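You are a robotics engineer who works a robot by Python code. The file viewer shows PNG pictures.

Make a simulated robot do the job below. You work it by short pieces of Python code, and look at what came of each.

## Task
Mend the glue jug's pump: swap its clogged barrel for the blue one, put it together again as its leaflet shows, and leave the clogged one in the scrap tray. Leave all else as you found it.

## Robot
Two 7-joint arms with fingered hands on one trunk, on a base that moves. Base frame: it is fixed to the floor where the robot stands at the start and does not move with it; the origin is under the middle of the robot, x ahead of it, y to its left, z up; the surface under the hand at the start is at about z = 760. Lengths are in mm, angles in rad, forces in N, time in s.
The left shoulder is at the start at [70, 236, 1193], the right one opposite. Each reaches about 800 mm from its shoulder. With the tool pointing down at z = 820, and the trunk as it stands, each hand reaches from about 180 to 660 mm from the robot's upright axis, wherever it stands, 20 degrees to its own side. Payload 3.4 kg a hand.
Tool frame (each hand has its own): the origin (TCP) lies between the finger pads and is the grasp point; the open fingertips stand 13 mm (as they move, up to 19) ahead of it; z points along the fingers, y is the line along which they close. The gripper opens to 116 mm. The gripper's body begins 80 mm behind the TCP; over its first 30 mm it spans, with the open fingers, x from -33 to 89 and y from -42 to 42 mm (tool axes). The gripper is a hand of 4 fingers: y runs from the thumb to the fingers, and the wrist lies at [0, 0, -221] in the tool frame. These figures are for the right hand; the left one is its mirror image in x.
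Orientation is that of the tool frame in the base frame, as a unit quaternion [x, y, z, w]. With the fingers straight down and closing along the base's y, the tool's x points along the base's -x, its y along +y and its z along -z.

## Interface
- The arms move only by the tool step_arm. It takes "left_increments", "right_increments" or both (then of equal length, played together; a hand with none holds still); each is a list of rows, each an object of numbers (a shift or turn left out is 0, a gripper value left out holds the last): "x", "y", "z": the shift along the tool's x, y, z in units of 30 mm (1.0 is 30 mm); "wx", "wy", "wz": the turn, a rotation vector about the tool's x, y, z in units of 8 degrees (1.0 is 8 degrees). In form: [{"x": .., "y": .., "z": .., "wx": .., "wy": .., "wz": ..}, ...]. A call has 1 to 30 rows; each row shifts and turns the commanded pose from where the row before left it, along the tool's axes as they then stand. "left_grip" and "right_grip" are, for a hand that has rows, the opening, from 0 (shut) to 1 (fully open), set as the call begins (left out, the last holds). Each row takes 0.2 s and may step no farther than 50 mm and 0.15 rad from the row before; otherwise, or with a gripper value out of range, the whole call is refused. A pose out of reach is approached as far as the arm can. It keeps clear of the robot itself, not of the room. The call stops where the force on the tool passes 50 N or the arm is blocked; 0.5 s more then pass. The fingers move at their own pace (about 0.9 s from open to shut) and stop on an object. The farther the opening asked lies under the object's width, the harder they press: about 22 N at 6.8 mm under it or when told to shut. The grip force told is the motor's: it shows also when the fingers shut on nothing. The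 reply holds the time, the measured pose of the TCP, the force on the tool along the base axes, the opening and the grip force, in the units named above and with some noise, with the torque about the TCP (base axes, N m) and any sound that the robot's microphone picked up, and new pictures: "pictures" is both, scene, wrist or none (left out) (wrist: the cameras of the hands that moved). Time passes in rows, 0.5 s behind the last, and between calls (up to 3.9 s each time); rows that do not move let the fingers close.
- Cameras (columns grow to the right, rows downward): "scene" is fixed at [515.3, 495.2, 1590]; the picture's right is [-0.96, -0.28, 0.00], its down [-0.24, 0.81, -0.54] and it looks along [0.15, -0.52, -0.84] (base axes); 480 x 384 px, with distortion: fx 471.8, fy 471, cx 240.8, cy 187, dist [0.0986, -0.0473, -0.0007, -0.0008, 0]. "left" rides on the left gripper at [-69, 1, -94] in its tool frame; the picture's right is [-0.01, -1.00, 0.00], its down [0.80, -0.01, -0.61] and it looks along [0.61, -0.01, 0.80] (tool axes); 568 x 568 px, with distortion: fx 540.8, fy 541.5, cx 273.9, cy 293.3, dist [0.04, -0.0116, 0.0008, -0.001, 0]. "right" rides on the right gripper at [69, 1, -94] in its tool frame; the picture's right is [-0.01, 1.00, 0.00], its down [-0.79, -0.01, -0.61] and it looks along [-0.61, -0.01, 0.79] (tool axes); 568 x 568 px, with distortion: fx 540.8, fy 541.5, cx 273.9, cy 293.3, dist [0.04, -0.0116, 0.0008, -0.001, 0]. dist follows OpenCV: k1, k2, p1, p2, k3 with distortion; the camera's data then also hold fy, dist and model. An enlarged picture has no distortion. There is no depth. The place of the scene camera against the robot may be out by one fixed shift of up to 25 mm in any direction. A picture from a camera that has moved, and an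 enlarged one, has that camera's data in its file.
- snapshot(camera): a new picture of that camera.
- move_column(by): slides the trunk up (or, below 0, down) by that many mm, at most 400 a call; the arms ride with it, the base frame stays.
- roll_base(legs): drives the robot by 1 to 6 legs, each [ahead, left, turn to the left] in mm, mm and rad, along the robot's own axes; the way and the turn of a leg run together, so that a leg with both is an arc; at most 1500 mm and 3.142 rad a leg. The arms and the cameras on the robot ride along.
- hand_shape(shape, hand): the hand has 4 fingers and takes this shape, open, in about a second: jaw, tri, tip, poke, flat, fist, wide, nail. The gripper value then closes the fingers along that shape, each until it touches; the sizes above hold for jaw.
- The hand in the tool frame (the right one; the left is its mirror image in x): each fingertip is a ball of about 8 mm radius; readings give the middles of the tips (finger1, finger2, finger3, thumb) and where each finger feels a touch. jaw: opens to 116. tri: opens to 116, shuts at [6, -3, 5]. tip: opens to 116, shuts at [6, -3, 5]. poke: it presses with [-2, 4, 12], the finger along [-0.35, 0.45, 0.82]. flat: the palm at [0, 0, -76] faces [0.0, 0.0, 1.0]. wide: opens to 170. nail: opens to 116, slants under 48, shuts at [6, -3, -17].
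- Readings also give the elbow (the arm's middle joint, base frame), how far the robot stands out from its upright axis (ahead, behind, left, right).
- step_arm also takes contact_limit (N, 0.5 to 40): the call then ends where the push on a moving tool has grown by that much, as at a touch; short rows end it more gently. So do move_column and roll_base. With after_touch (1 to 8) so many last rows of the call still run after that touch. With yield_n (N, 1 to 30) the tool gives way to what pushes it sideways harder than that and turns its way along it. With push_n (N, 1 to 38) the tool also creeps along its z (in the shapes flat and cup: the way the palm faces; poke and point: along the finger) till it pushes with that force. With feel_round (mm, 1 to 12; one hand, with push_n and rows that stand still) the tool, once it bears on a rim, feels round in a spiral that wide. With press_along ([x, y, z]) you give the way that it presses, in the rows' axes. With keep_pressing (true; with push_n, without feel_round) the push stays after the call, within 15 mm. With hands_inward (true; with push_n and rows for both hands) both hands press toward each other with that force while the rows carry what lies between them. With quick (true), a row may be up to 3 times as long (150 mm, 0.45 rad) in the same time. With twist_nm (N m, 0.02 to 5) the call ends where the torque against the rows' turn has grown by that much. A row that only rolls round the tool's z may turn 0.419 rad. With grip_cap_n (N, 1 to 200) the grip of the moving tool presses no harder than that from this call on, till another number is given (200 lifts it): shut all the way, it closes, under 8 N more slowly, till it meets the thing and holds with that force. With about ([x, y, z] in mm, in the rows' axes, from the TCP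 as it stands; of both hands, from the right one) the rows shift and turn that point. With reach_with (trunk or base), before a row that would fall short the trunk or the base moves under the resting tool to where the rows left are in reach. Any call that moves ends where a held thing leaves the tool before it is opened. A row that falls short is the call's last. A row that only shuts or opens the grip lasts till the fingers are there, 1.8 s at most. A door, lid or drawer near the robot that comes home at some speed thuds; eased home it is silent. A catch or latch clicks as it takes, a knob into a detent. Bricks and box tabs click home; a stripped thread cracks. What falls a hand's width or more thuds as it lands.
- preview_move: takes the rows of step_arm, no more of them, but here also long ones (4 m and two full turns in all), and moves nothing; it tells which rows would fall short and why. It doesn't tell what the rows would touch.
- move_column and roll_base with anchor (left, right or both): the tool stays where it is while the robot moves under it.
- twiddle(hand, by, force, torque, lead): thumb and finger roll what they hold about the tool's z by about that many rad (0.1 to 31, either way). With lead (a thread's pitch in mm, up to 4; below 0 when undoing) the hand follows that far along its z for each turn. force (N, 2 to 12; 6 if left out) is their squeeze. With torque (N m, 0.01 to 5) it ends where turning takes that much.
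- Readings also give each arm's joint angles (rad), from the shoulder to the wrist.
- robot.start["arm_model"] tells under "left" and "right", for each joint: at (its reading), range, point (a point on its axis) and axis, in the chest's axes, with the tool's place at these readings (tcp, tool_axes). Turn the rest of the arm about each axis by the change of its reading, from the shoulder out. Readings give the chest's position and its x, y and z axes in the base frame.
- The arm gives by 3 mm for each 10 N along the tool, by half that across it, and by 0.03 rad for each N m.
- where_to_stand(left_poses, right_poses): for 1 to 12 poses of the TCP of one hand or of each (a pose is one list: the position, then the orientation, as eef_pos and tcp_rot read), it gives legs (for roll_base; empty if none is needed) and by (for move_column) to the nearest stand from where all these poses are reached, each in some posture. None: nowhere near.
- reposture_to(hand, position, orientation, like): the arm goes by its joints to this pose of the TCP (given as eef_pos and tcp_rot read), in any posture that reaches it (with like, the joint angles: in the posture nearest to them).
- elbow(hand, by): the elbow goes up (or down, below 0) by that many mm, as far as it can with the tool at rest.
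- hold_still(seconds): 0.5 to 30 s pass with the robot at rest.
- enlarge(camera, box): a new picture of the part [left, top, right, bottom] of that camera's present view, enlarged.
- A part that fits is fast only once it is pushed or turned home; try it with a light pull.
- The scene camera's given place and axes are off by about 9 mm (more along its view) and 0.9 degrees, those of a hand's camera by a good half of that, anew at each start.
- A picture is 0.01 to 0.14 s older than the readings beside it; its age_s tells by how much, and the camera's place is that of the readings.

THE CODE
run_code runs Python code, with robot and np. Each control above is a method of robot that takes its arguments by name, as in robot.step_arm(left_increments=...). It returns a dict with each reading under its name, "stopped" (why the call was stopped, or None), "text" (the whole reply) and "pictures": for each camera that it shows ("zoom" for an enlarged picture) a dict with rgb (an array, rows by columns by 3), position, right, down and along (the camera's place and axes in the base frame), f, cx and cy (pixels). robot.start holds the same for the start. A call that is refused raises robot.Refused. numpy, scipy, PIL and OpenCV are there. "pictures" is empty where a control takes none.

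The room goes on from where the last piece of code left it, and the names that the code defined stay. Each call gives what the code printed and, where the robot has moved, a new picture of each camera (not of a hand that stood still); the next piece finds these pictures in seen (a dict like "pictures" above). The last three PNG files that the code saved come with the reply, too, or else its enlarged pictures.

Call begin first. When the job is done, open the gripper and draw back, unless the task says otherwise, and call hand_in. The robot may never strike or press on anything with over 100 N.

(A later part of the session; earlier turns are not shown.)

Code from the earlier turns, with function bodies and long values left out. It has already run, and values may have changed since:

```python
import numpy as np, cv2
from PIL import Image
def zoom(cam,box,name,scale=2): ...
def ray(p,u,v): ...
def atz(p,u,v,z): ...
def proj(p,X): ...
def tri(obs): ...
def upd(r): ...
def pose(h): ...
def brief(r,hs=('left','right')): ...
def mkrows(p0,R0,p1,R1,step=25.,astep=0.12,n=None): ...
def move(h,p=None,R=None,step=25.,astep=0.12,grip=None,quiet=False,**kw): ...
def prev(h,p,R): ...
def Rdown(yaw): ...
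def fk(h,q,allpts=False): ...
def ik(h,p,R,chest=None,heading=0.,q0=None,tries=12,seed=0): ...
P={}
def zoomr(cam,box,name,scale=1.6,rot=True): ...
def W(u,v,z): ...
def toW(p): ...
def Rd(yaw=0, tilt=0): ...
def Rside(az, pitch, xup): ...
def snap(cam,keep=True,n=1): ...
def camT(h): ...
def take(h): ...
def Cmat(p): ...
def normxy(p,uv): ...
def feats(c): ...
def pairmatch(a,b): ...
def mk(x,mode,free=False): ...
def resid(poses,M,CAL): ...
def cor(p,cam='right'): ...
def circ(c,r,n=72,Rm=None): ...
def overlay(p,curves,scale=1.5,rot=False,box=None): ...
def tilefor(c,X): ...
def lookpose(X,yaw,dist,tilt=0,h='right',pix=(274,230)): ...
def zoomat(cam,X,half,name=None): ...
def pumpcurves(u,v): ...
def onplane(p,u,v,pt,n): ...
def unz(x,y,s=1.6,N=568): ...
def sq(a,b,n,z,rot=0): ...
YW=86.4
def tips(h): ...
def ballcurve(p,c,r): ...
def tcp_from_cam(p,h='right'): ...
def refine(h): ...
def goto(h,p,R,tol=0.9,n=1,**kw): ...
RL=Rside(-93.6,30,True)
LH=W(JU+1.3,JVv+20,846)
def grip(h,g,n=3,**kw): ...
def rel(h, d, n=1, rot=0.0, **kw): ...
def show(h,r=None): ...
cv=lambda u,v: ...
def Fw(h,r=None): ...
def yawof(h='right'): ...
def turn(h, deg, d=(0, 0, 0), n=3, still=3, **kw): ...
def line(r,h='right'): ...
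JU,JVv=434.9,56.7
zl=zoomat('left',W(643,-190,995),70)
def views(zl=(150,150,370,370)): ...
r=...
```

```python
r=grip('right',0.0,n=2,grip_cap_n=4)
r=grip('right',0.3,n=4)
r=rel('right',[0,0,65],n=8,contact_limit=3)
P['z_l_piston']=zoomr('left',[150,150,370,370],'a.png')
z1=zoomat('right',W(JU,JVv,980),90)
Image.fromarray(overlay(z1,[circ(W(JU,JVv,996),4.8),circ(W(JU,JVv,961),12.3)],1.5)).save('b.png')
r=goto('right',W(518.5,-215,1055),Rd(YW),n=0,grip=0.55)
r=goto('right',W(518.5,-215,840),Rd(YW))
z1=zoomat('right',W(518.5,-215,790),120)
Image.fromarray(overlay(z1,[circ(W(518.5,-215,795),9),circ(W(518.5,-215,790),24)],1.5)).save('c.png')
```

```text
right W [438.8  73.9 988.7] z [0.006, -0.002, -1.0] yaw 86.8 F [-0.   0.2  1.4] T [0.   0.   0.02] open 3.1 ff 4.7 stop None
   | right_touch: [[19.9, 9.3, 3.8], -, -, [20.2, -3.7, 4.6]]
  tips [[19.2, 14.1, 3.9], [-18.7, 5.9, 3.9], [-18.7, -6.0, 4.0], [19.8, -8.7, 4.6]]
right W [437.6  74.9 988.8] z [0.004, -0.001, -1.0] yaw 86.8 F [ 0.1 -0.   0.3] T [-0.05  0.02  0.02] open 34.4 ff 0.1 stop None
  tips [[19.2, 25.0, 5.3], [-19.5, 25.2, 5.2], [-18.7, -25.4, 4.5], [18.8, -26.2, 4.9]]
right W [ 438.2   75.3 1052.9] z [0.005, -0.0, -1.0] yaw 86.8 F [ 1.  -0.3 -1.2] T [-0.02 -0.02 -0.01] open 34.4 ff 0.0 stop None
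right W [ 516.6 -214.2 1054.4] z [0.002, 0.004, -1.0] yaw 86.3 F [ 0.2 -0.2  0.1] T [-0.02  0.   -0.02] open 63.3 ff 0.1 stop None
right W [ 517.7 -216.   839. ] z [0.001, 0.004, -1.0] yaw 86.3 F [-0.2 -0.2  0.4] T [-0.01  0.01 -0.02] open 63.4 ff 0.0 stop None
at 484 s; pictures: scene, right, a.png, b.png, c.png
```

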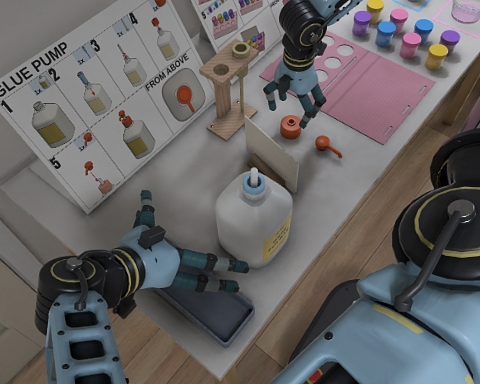

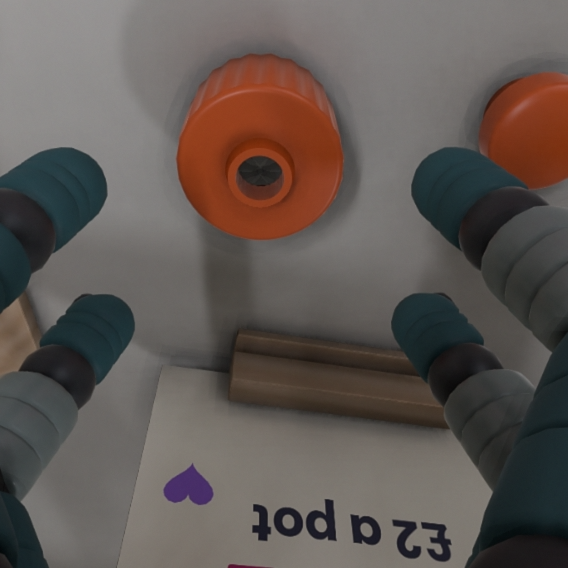

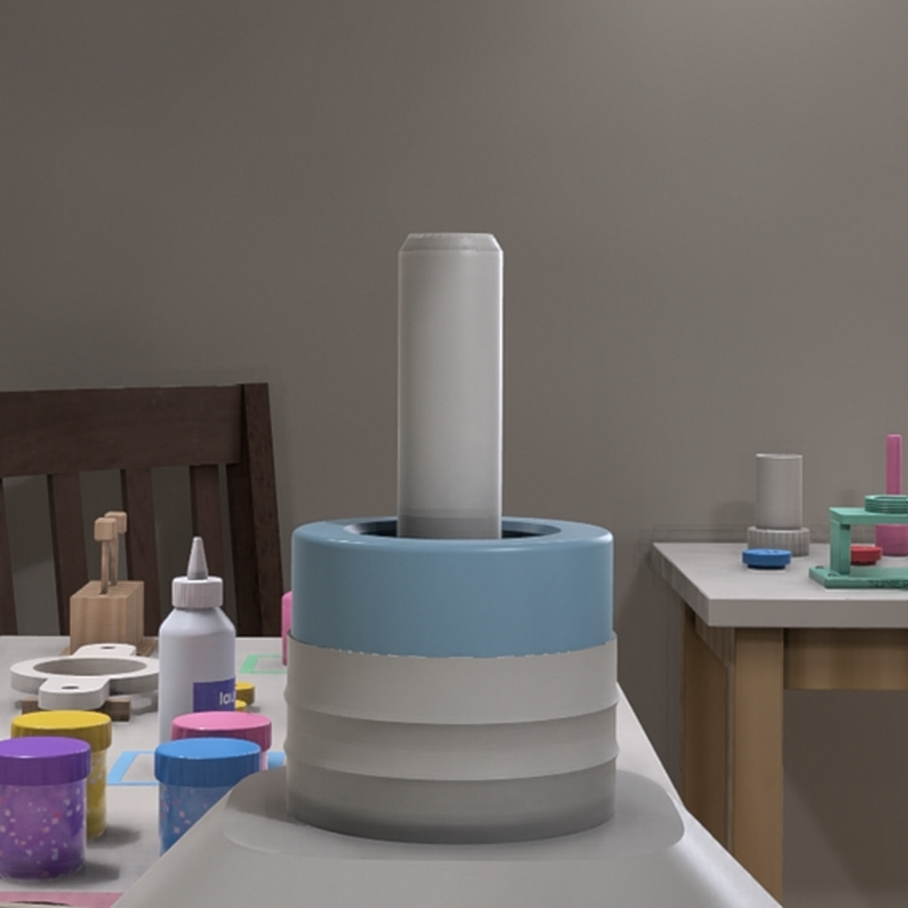

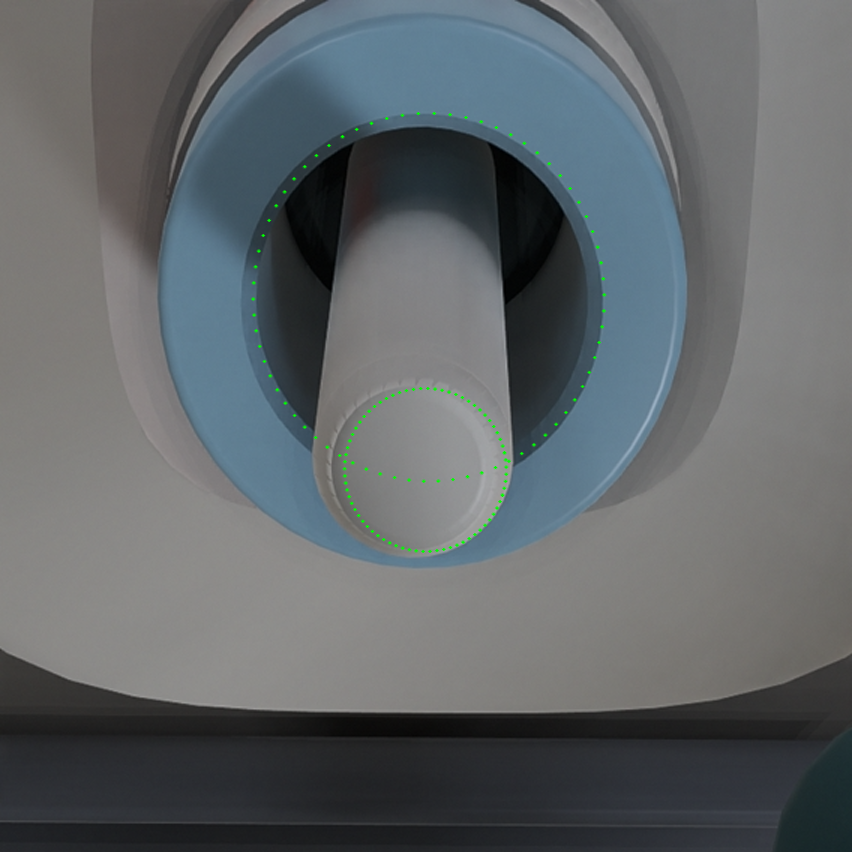

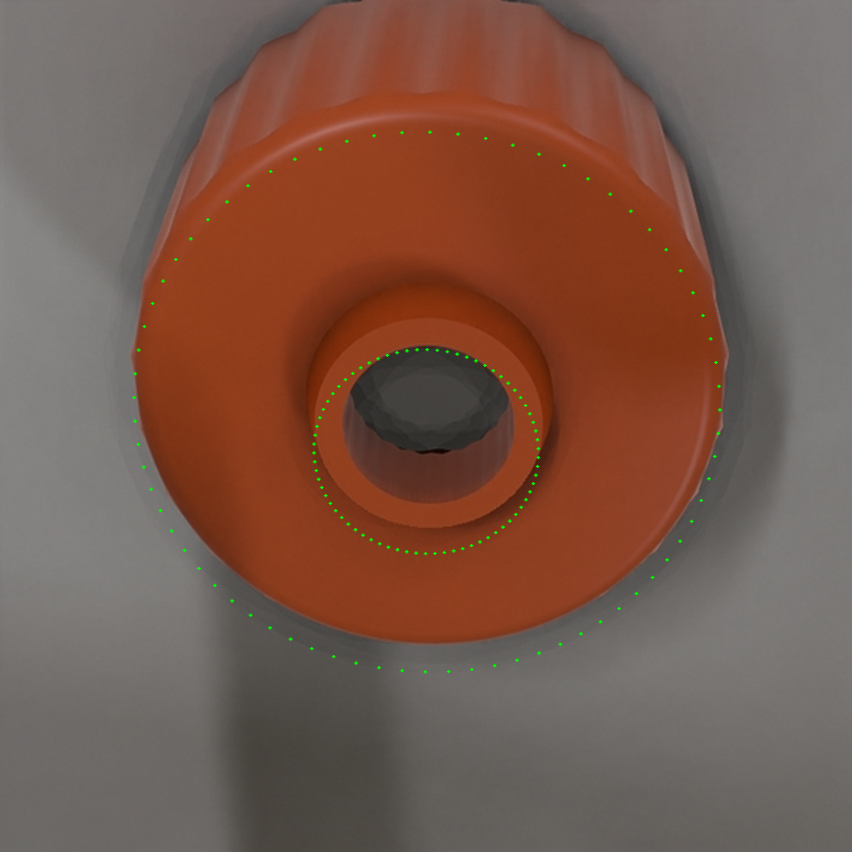

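```python
r=goto('right',W(518.3,-217.0,779.5),Rd(YW),contact_limit=3,step=10)
raw=snap('right',False);pc=cor(raw);p2,R2=tcp_from_cam(raw)
zz=zoomat('right',p2+R2@np.array([0,0,-10]),150)
Image.fromarray(overlay(zz,[circ(p2+R2@np.array([0,0,p2[2]-795]),9.2)],1.5)).save('a.png')
```

```text
right W [ 517.9 -218.2  777.8] z [-0.001, -0.004, -1.0] yaw 86.4 F [-0.4 -0.6 -0.5] T [-0.04  0.02 -0.06] open 63.4 ff 0.1 stop None
at 488 s; pictures: scene, right, a.png
```

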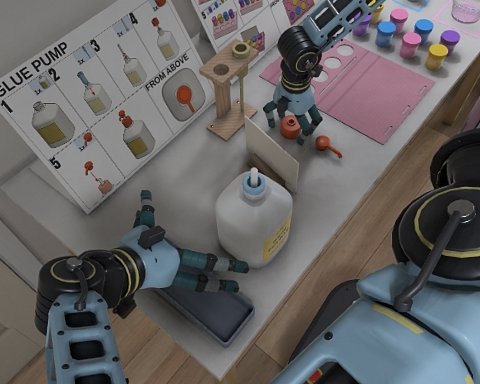

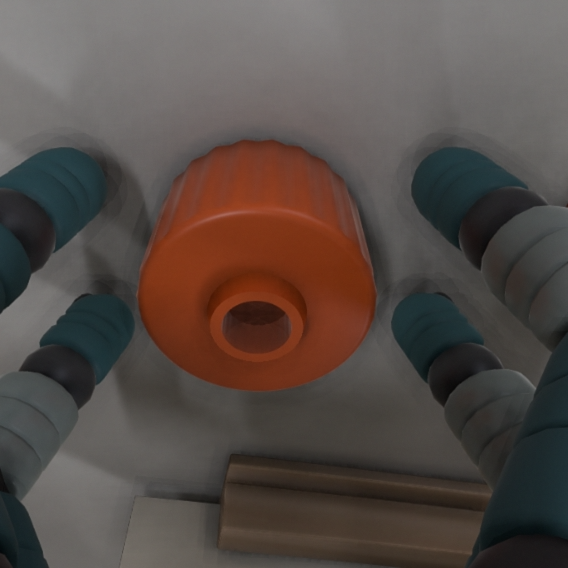

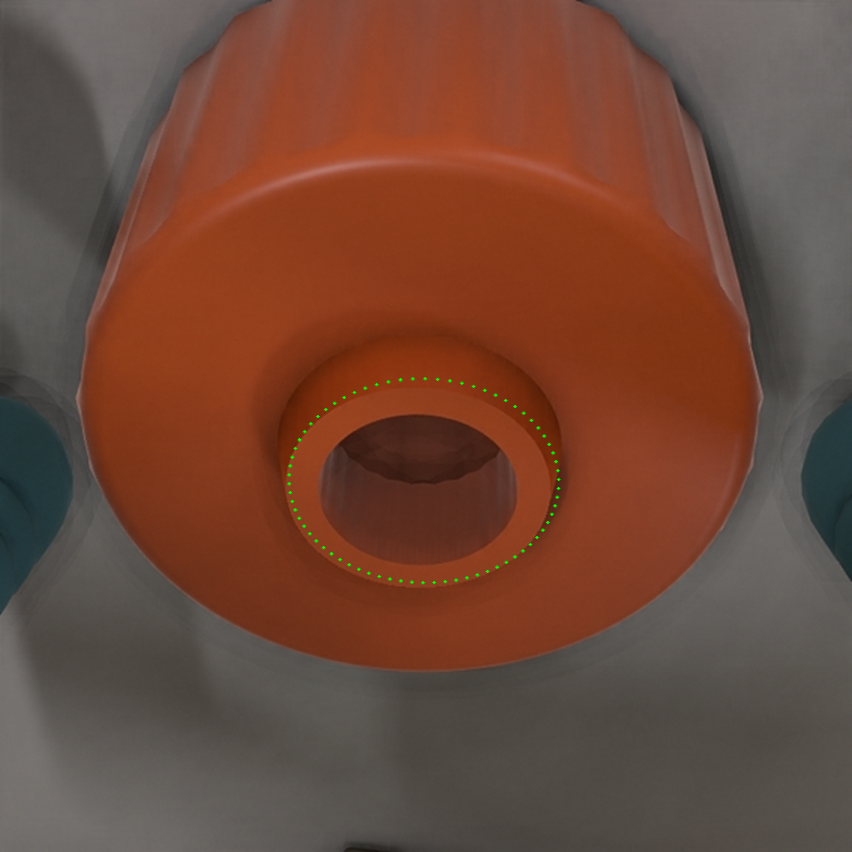

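```python
r=grip('right',0.0,n=8,grip_cap_n=6)
r=grip('right',0.0,n=3,grip_cap_n=11)
P['col_in_hand0']=snap('right',False)
r=rel('right',[0,0,30],n=5)
r=goto('right',W(500,-200,1060),Rd(YW),n=0)
r=goto('right',W(JU,JVv,1060),Rd(YW),n=0)
r=turn('right',180,n=12,still=0);line(r)
r=goto('right',W(435.2,56.7,1020),Rd(266.4),step=8,contact_limit=3)
def views2():
    a=zoomr('left',[140,170,380,410],'a.png')
    b=cor(robot.enlarge(camera='scene',box=[219,140,289,196])['pictures']['zoom'],'scene')
    Image.fromarray(b['rgb']).resize((960,768),Image.LANCZOS).save('b.png')
    return a,b
vv=views2()
```

```text
right W [ 518.1 -218.3  776. ] z [-0.001, -0.004, -1.0] yaw 86.3 F [0.1 0.  0.2] T [-0.02  0.02  0.01] open 29.8 ff 4.7 stop None
   | right_touch: [[14.5, 17.8, 4.6], [-16.6, 18.3, 4.4], [-14.9, -18.2, 4.6], [14.1, -17.4, 4.7]]
  tips [[19.0, 22.8, 5.1], [-19.6, 25.3, 4.8], [-18.6, -22.5, 4.3], [18.7, -21.8, 4.6]]
right W [ 518.1 -218.3  776. ] z [-0.001, -0.004, -1.0] yaw 86.3 F [ 0.2 -0.  -0. ] T [-0.03 -0.03  0.02] open 29.8 ff 7.1 stop None
   | right_touch: [[15.2, 17.8, 5.2], [-16.1, 18.9, 4.3], [-15.4, -18.1, 3.4], [15.1, -17.2, 4.1]]
  tips [[19.2, 22.0, 5.8], [-18.7, 24.1, 4.6], [-19.1, -21.8, 4.3], [19.4, -21.0, 3.5]]
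right W [ 518.1 -217.8  806.9] z [-0.003, 0.002, -1.0] yaw 86.3 F [ 1.  -0.7 -0.5] T [ 0.01 -0.01 -0.03] open 29.8 ff 7.7 stop None
   | right_touch: [[14.6, 17.3, 4.3], [-16.7, 18.4, 3.9], [-15.8, -18.1, 4.2], [15.2, -17.2, 3.5]]
right W [ 499.7 -199.  1062.2] z [0.006, -0.006, -1.0] yaw 86.4 F [-0.8  0.5 -0.2] T [ 0.05 -0.01  0.  ] open 29.5 ff 7.7 stop None
   | right_touch: [[15.2, 16.7, 4.1], [-15.7, 18.1, 5.1], [-15.0, -18.4, 3.6], [14.9, -17.0, 4.3]]
right W [ 434.    54.9 1059.3] z [-0.001, -0.001, -1.0] yaw 86.3 F [ 0.7 -0.7 -0.1] T [-0.01  0.02 -0.01] open 29.0 ff 7.7 stop None
   | right_touch: [[14.7, 16.5, 4.8], [-16.2, 19.3, 4.1], [-14.7, -19.0, 3.5], [14.4, -18.3, 4.2]]
W [ 433.9   56.2 1058.7] yaw -94 F [ 0.5  0.4 -0.7] T [ 0.02  0.02 -0.01] j7 -1.466 op 28.1  
right W [ 436.2   57.2 1020.4] z [-0.006, 0.002, -1.0] yaw -93.7 F [-0.7  0.4  0. ] T [0. 0. 0.] open 28.3 ff 7.7 stop None
   | right_touch: [[15.1, 17.1, 5.2], [-15.4, 19.1, 3.4], [-14.6, -18.9, 3.1], [14.8, -17.0, 4.8]]
at 505 s; pictures: scene, right, a.png, b.png
```

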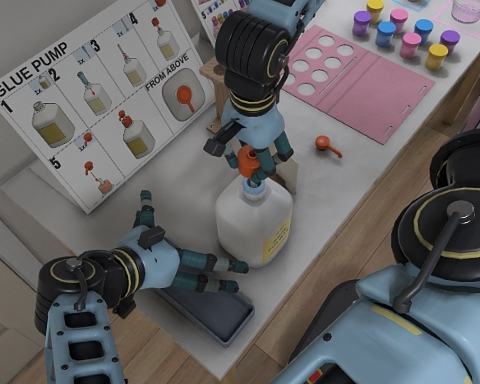

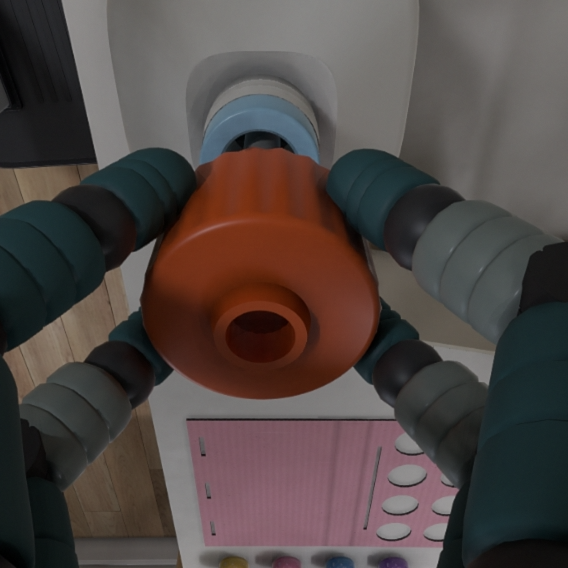

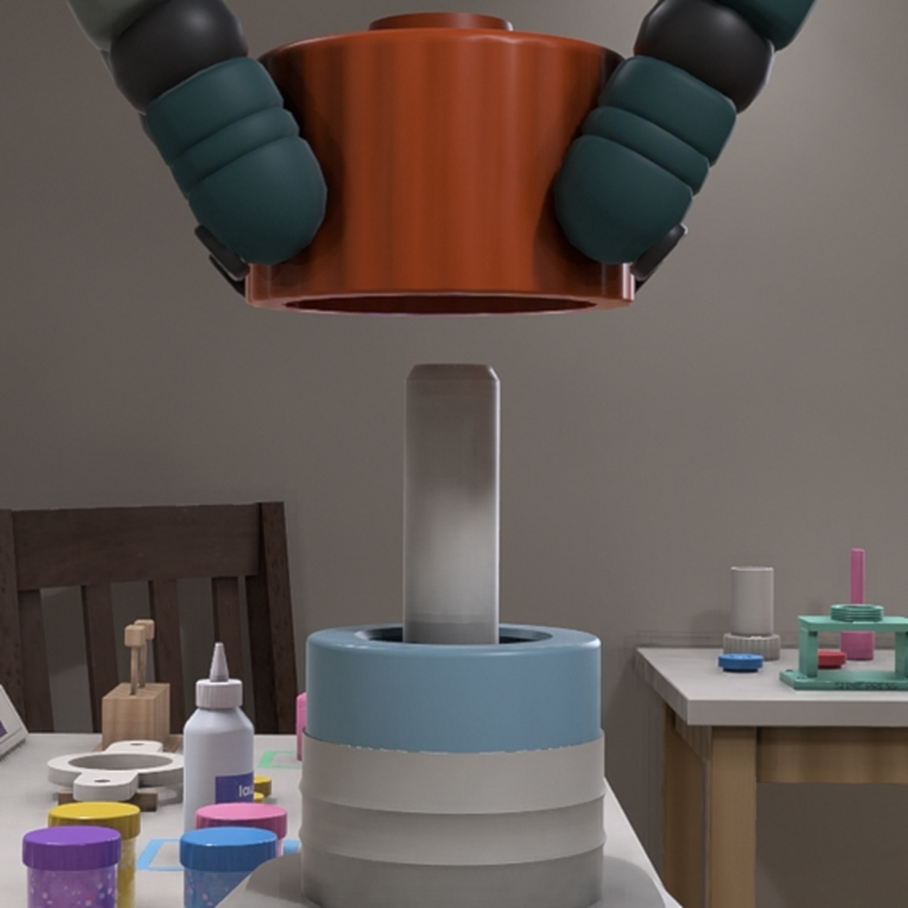

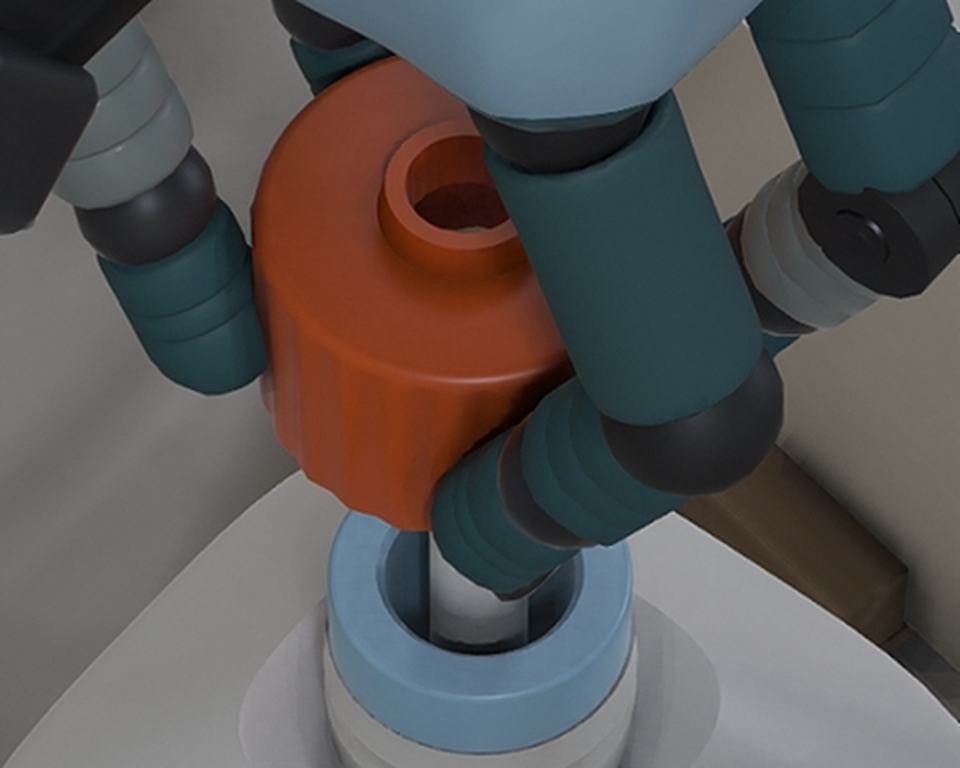

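```python
raw=snap('right',False);pc=cor(raw);p2,R2=tcp_from_cam(raw)
zz=zoomat('right',p2+R2@np.array([0,0,0]),160)
T=lambda x,y,z:p2+R2@np.array([x,y,z])
Image.fromarray(overlay(zz,[circ(T(0,0,-19),9.0),circ(T(0,0,15.5),24.3),circ(T(0,0,-14),24.3)],1.6)).save('a.png')
print(toW(p2))
```

```text
[ 436.49   57.45 1021.3 ]
at 505 s; pictures: a.png
```

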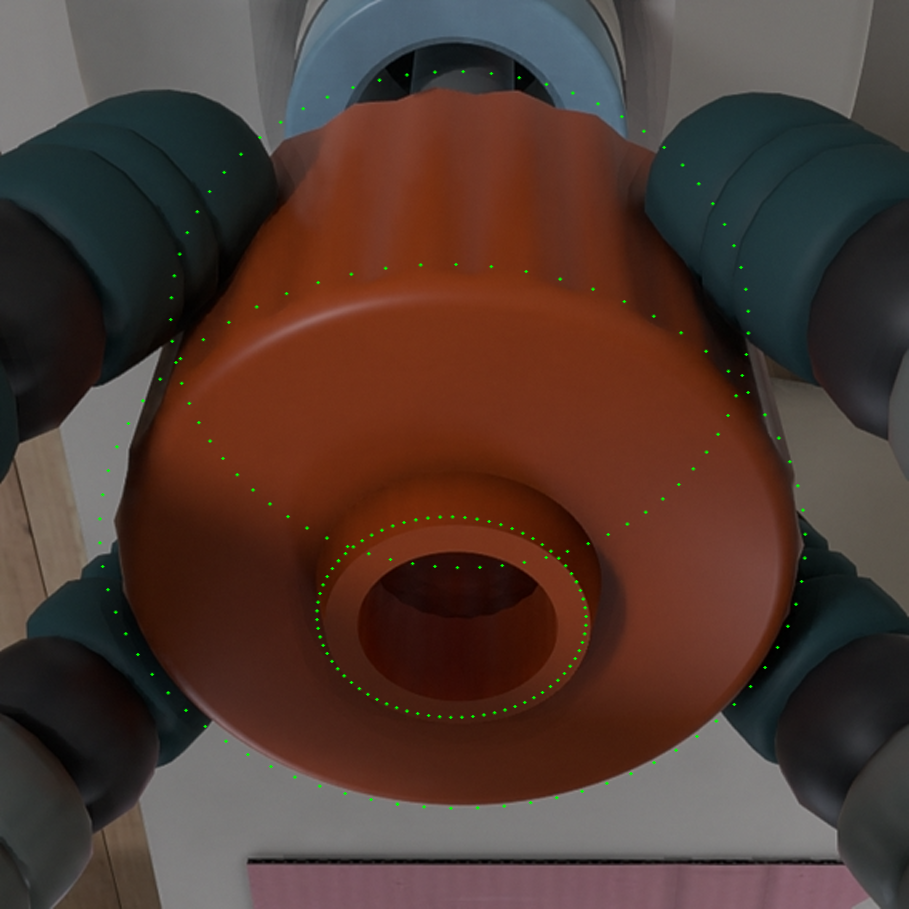

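```python
r=turn('right',0,[-1.4,0,-29],n=8,contact_limit=2.5,still=0);line(r)
a=zoomr('left',[140,170,380,410],'a.png')
if not r['stopped']:
    r=turn('right',0,[0,0,-20],n=16,contact_limit=2.5,still=3);line(r)
b=zoomr('left',[140,170,380,410],'b.png')
```

```text
W [434.5  58.7 991. ] yaw -94 F [ 0.2 -0.  -0.7] T [-0.01  0.03  0.02] j7 -1.473 op 28.3  
W [433.7  57.3 971.5] yaw -94 F [ 0.2  0.2 -0.4] T [ 0.03 -0.01  0.02] j7 -1.478 op 28.3
at 512 s; pictures: scene, right, a.png, b.png
```

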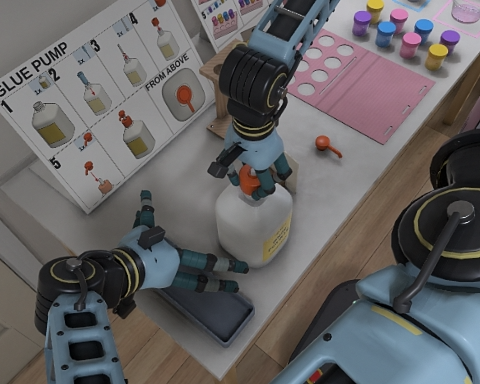

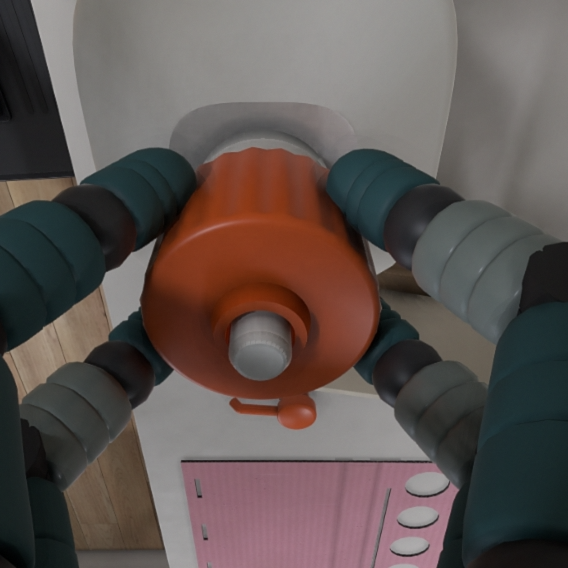

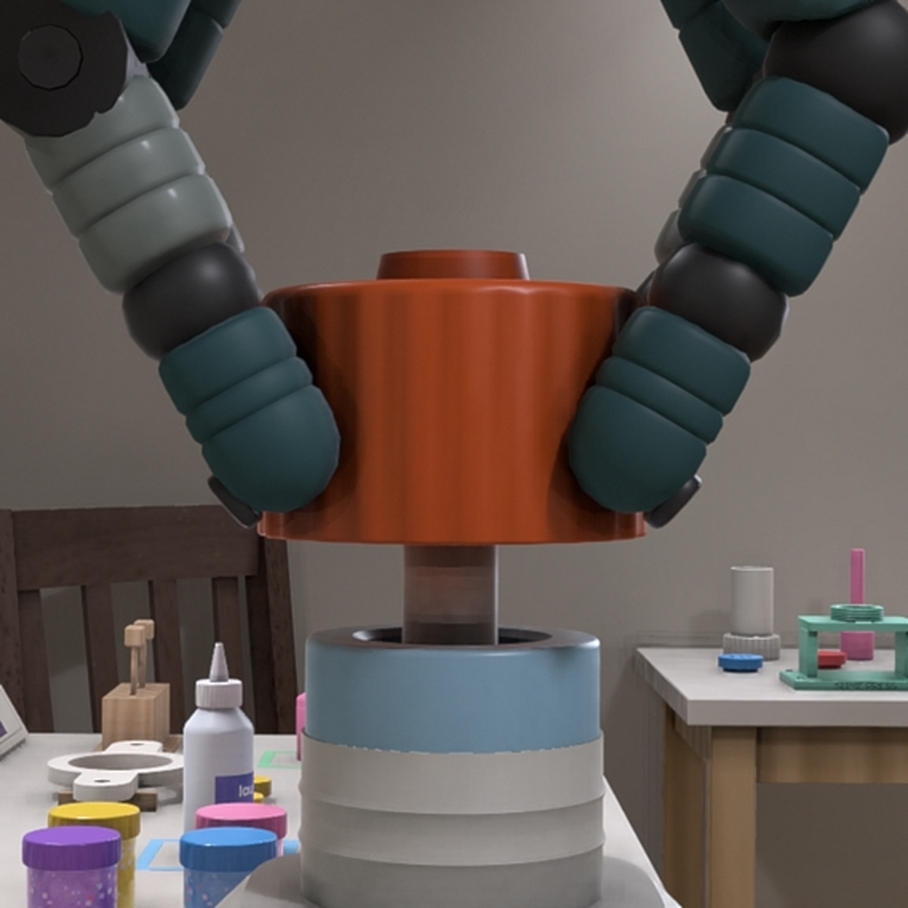

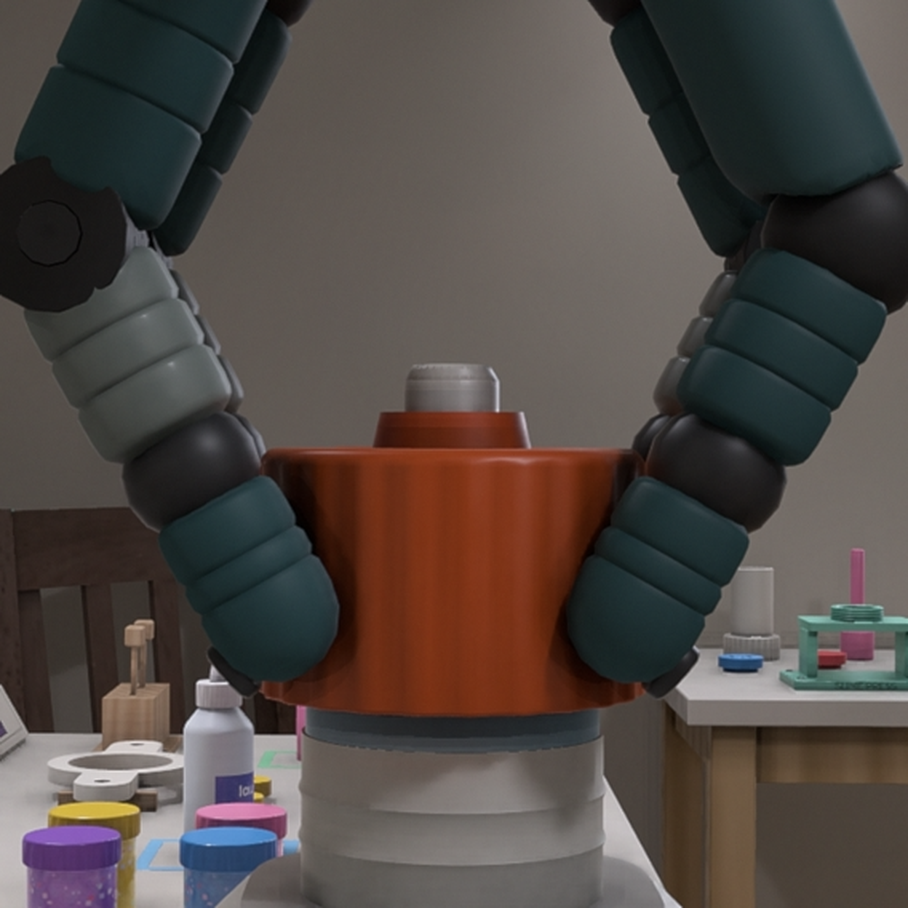

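```python
r=turn('right',0,[0,0,-16],n=20,contact_limit=2.5,still=0);line(r)
r=turn('right',0,[0,0,0],n=1,still=3);line(r)
b=zoomr('left',[150,150,370,370],'b.png')
```

```text
W [435.2  56.9 963. ] yaw -94 F [-1.  -1.7 -0.4] T [-0.02 -0.01 -0.01] j7 -1.48 op 28.2 stopped in row 14 (right hand): the force on the tool changed by as much as was asked; the commanded pose now lies on the row's line, as far along as the tool got 
W [434.4  57.5 963.2] yaw -94 F [-1.  -2.2 -0.3] T [-0.03  0.04 -0.01] j7 -1.482 op 27.8
at 516 s; pictures: scene, right, b.png
```

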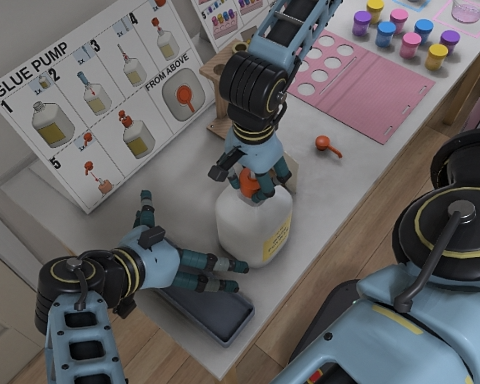

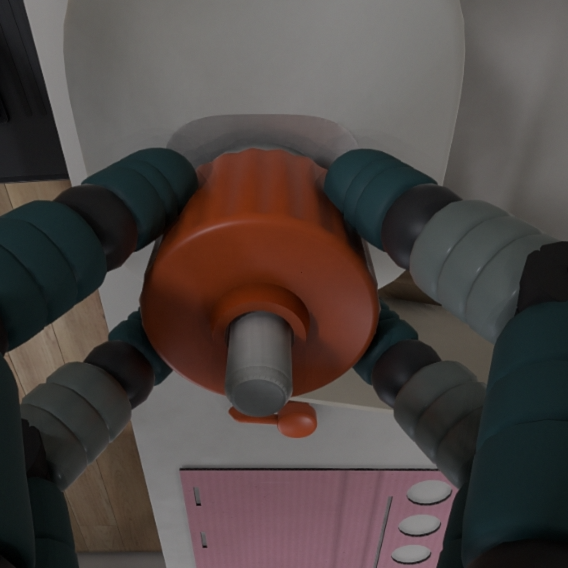

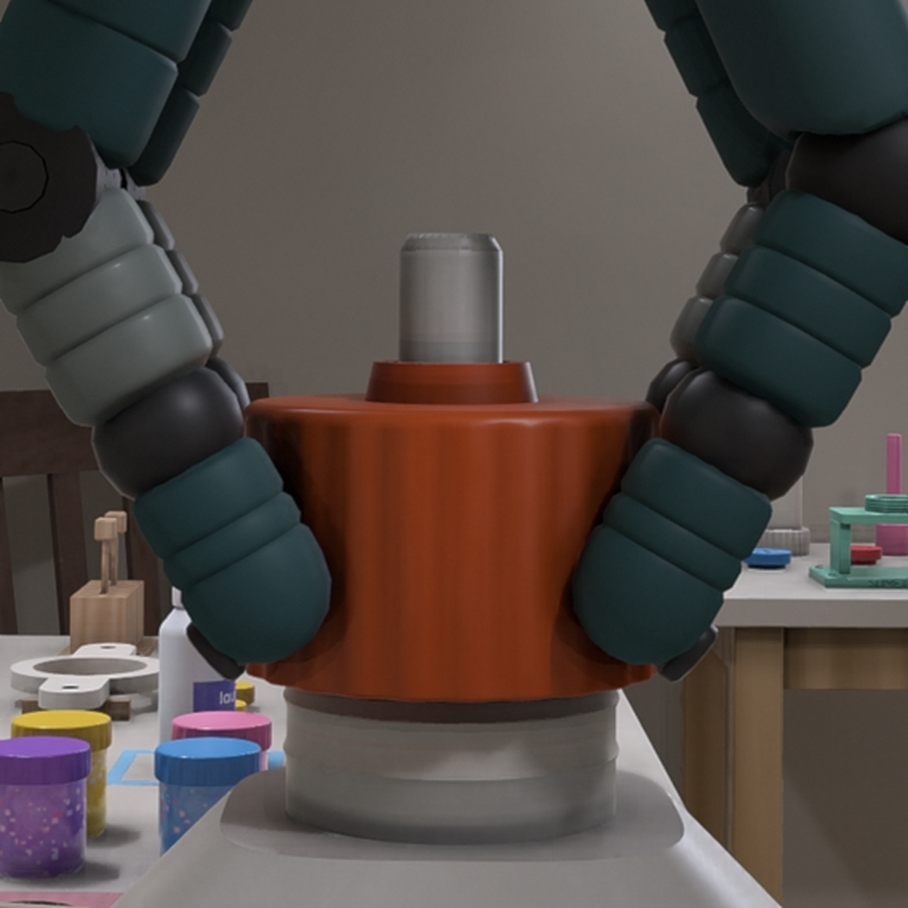

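```python
F=Fw('right');TS=0
for i in range(8):
    d=[0.12*F[0],0.12*F[1],-0.25+0.2*(F[2]-1.5)]
    r=turn('right',-30,d,n=4,twist_nm=0.2);TS+=30;line(r);F=Fw('right',r)
    if r['stopped'] or np.abs(F).max()>7 or r['right_joint angles'][6]>2.45:break
print(TS)
b=zoomr('left',[150,150,370,370],'b.png')
```

```text
W [434.5  58.5 961.9] yaw -124 F [ 1.3 -0.  -0.1] T [ 0.02 -0.05  0.  ] j7 -0.962 op 28.2  
W [436.3  57.2 960.8] yaw -154 F [ 2.7 -0.4 -1.4] T [-0.04 -0.06  0.03] j7 -0.438 op 28.2  
W [436.2  56.5 960.1] yaw 176 F [ 3.2 -0.2  1.9] T [ 0.04 -0.07  0.09] j7 0.082 op 28.3  
W [436.5  55.2 960.2] yaw 146 F [ 1.9 -4.1 -1. ] T [-0.02 -0.05  0.02] j7 0.602 op 28.3  
W [436.3  54.8 959.6] yaw 116 F [ 1.1 -4.3 -0.6] T [-0.03 -0.07  0.04] j7 1.124 op 28.3  
W [435.6  54.2 959.8] yaw 86 F [-0.7 -2.3 -0.8] T [-0.02 -0.05  0.04] j7 1.635 op 28.3  
W [434.6  54.7 959.4] yaw 56 F [-3.  -4.7  3.8] T [-0.03  0.01  0.02] j7 2.157 op 28.4  
W [434.   55.  959.7] yaw 26 F [-3.9 -2.3  1.2] T [-0.05  0.02  0.04] j7 2.672 op 28.4  
240
at 532 s; pictures: scene, right, b.png
```

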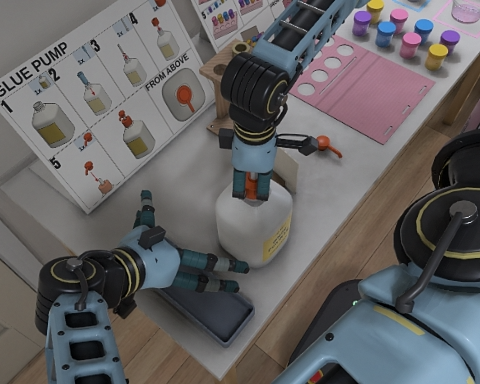

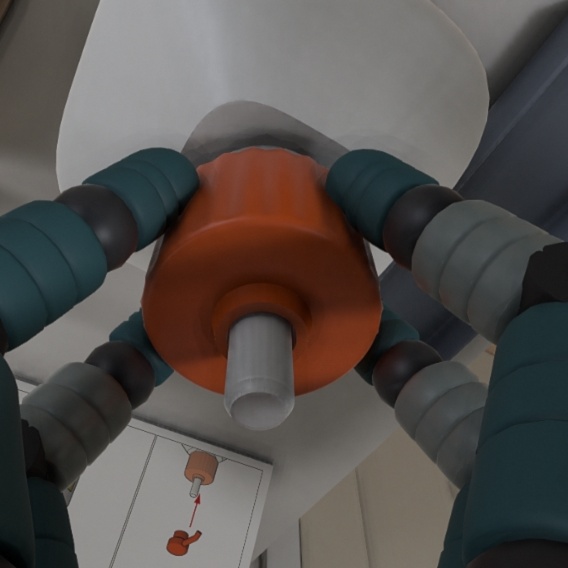

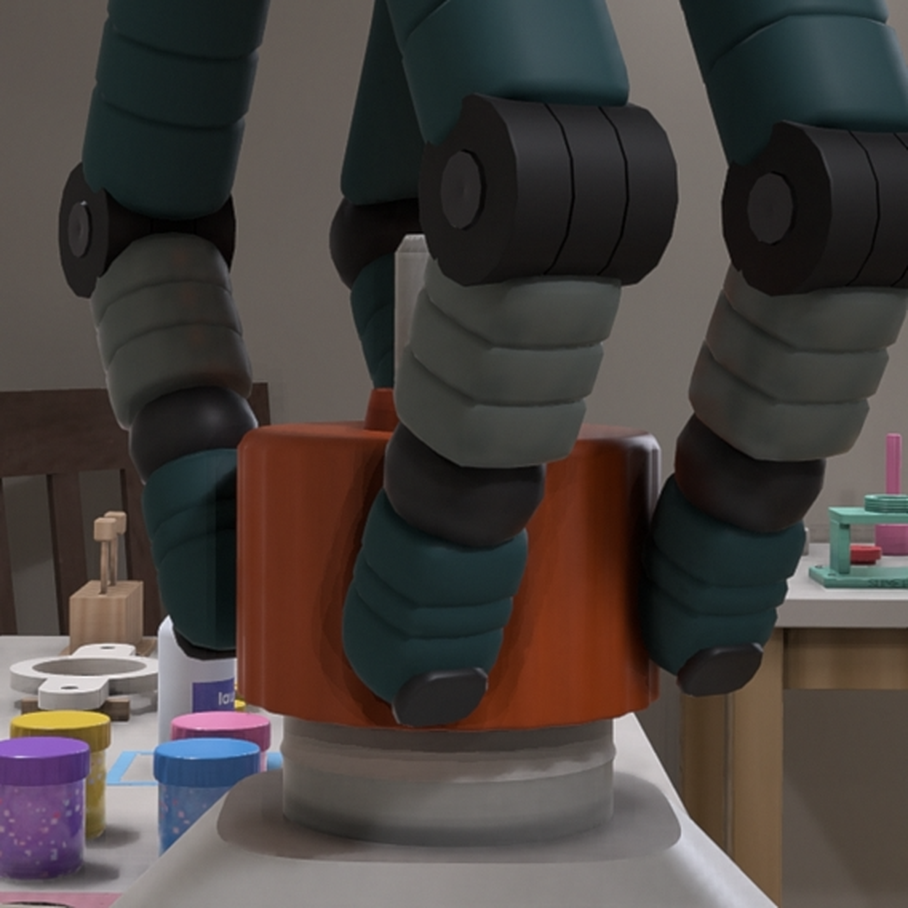

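```python
r=turn('right',0,[-0.5,-0.3,0],n=1,still=0)
grip('right',0.55,n=4)
r=goto('left',LH-RL[:,2]*120,RL,n=0)
r=goto('left',LH-RL[:,2]*2,RL,contact_limit=5,step=10)
grip('left',0.8)
grip('left',0.0,n=6,grip_cap_n=6)
grip('left',0.0,n=4,grip_cap_n=22)
r=turn('right',310,[0,0,0],n=18,still=1);line(r)
r=goto('right',W(434.6,56.0,958),Rd(336))
raw=snap('right',False);pc=cor(raw);p2,R2=tcp_from_cam(raw)
zz=zoomat('right',p2+R2@np.array([0,0,-10]),150)
Image.fromarray(overlay(zz,[circ(p2+R2@np.array([0,0,p2[2]-978]),9.2)],1.5)).save('a.png')
```

```text
right W [434.9  55.7 958.3] z [-0.007, 0.001, -1.0] yaw 26.3 F [-0.6 -0.   0.4] T [-0.01 -0.03 -0.01] open 64.8 ff 0.1 stop None
  tips [[18.9, 39.6, 5.0], [-18.8, 39.5, 4.5], [-18.5, -40.0, 5.5], [18.4, -40.7, 4.7]]
left W [444.2 182.8 905.5] z [-0.057, -0.865, -0.498] yaw 86.1 F [-0.   0.7  0.5] T [-0.05 -0.01 -0.02] open 167.0 ff 0.0 stop None
left W [435.4  79.6 847.3] z [-0.054, -0.864, -0.501] yaw 85.7 F [-0.6 -0.3  0.6] T [-0.03  0.01 -0.01] open 167.0 ff 0.0 stop None
left W [435.9  79.7 848.2] z [-0.052, -0.863, -0.502] yaw 85.9 F [-0.3 -0.1 -0. ] T [-0.02 -0.01  0.01] open 135.1 ff 0.1 stop None
  tips [[-19.4, 76.7, -1.1], [18.7, 76.9, -0.3], [19.1, -75.7, -1.3], [-18.6, -76.0, -0.6]]
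left W [436.1  80.5 848.3] z [-0.055, -0.864, -0.5] yaw 85.6 F [-0.   1.3  0.3] T [-0.01 -0.07  0.03] open 117.6 ff 5.9 stop None
   | left_touch: [[-18.1, 57.7, 6.3], [20.4, 57.4, -14.6], [19.9, -57.3, -15.2], [-18.2, -57.9, 7.1]]
  tips [[-18.1, 63.9, 5.5], [19.1, 70.4, 2.3], [18.4, -69.2, 2.3], [-19.2, -63.3, 4.7]]
left W [436.4  81.8 848.1] z [-0.052, -0.864, -0.501] yaw 85.6 F [0.6 3.1 0.7] T [-0.04 -0.06 -0.05] open 109.8 ff 22.1 stop None
   | left_touch: [[-17.8, 57.2, 6.5], [19.5, 57.3, -13.4], [19.7, -58.0, -13.7], [-18.5, -56.6, 6.1]]
  tips [[-18.0, 63.3, 5.3], [19.0, 68.4, 2.8], [18.7, -67.3, 3.2], [-19.5, -61.5, 5.8]]
W [434.9  54.8 958.4] yaw -24 F [-0.2  0.6  0. ] T [ 0.   -0.04 -0.01] j7 -2.705 op 64.8  
right W [433.7  56.1 958.3] z [-0.002, 0.0, -1.0] yaw -24.1 F [ 0.7 -0.1  0.1] T [ 0.03 -0.01  0.01] open 64.8 ff 0.0 stop None
at 553 s; pictures: scene, right, left, a.png
```

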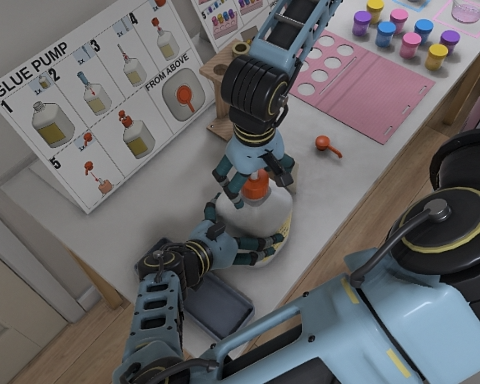

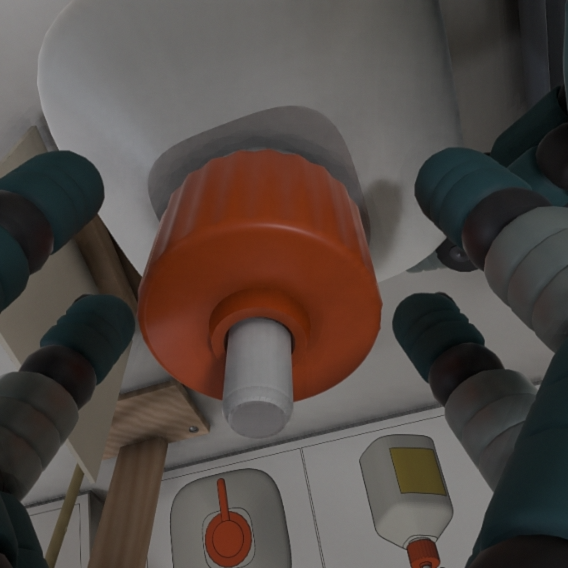

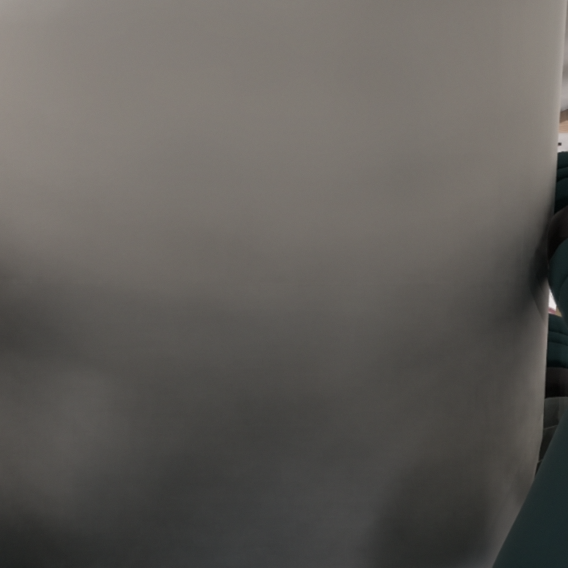

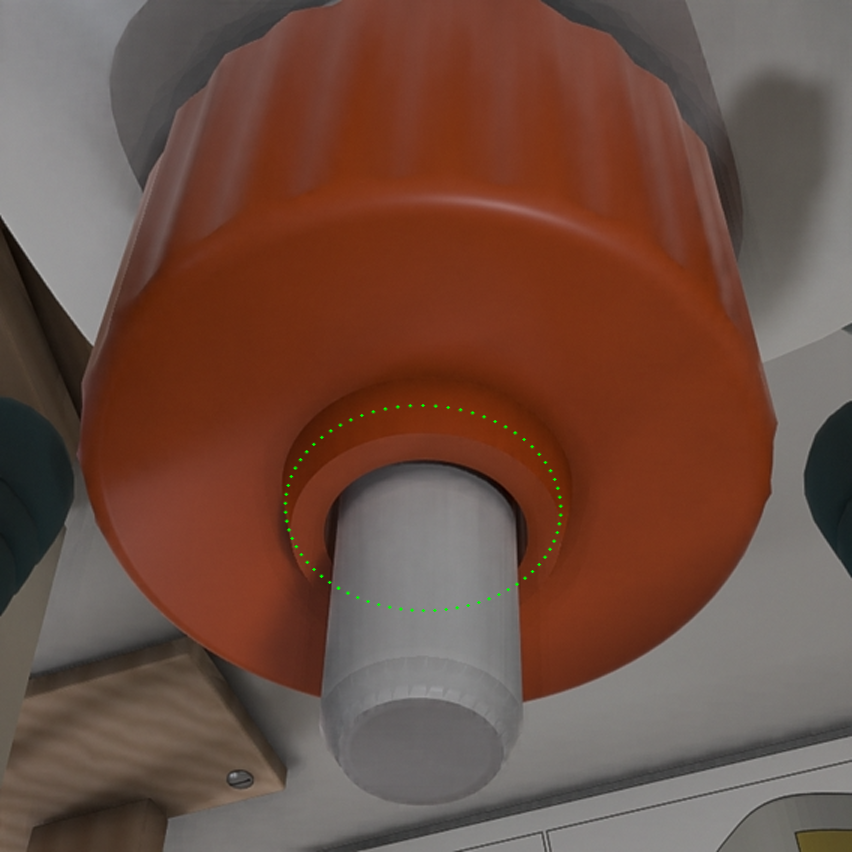

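```python
rel('right',[1.7,-0.6,0],n=2)
def stroke(maxn=11,lim=0.25,deg=28.3):
    global TS
    grip('right',0.0,n=8,grip_cap_n=6)
    r=grip('right',0.0,n=3,grip_cap_n=14)
    F=Fw('right')
    for i in range(maxn):
        d=[0.1*F[0],0.1*F[1],-0.24+0.15*(F[2]-0.8)]
        y0=yawof()
        r=turn('right',-deg,d,n=4,twist_nm=lim);TS+=(y0-yawof())%360;line(r);F=Fw('right',r)
        if r['stopped'] or np.abs(F).max()>9 or r['right_joint angles'][6]>2.45 or r['right_ft_torque'][2]>lim:break
    print('turned',TS);return r
r=stroke()
```

```text
right W [434.8  55.6 958.6] z [-0.002, 0.001, -1.0] yaw -24.1 F [-0.4 -0.4 -0.7] T [ 0.01  0.   -0.02] open 64.8 ff 0.0 stop None
right W [435.5  55.  958.2] z [-0.002, 0.002, -1.0] yaw -24.1 F [-0.7 -0.7  0.1] T [-0.02  0.02  0.01] open 31.3 ff 4.1 stop None
   | right_touch: [[14.3, 18.9, 4.4], [-14.3, 18.8, 4.6], [-13.9, -18.9, 5.0], [14.1, -20.4, 5.5]]
  tips [[19.4, 23.4, 5.1], [-19.5, 23.3, 5.0], [-19.8, -23.2, 4.6], [17.4, -24.2, 4.7]]
right W [435.8  55.  957.9] z [-0.002, 0.0, -1.0] yaw -24.0 F [-2.6 -0.6 -0.1] T [0.   0.02 0.04] open 30.0 ff 14.5 stop None
   | right_touch: [[15.3, 18.8, 4.4], [-15.6, 18.2, 3.9], [-14.8, -17.8, 3.3], [15.2, -18.3, 4.4]]
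  tips [[19.4, 22.3, 3.7], [-18.3, 20.9, 3.7], [-18.7, -22.2, 4.3], [19.4, -22.4, 4.2]]
W [435.6  54.8 957.7] yaw -52 F [-3.8 -0.2  1.1] T [-0.02  0.06  0.05] j7 -2.197 op 30.0  
W [435.1  55.1 957. ] yaw -81 F [-2.4 -2.5  1.4] T [-0.03  0.01  0.01] j7 -1.703 op 30.0  
W [435.1  55.3 957.7] yaw -109 F [-2.9 -2.3 -0. ] T [ 0.03  0.01 -0.01] j7 -1.213 op 30.5  
W [434.6  56.2 956.1] yaw -137 F [-3.2  0.2  0.2] T [0.08 0.03 0.04] j7 -0.717 op 30.5  
W [434.8  55.9 955.7] yaw -165 F [-1.3  1.9  0.9] T [0.02 0.02 0.  ] j7 -0.223 op 30.5  
W [433.8  56.6 955.7] yaw 166 F [-0.8  3.3 -0.1] T [ 0.06 -0.01  0.05] j7 0.267 op 30.5  
W [434.3  55.8 955.6] yaw 137 F [-2.4  2.3 -0.1] T [0.03 0.   0.03] j7 0.757 op 30.4  
W [434.7  56.4 955.4] yaw 109 F [-1.3  2.1  0.1] T [-0.01 -0.04  0.05] j7 1.248 op 30.3  
W [434.9  55.9 955.2] yaw 81 F [1.9 0.4 2. ] T [-0.02  0.    0.01] j7 1.735 op 30.4  
W [435.7  55.8 954.5] yaw 53 F [1.6 2.1 1.6] T [0.02 0.02 0.06] j7 2.222 op 30.6  
W [435.7  55.3 954.6] yaw 24 F [ 3.  -0.7  0.1] T [-0.01 -0.    0.01] j7 2.717 op 30.3  
turned 551.8795286835231
at 579 s; pictures: scene, right
```

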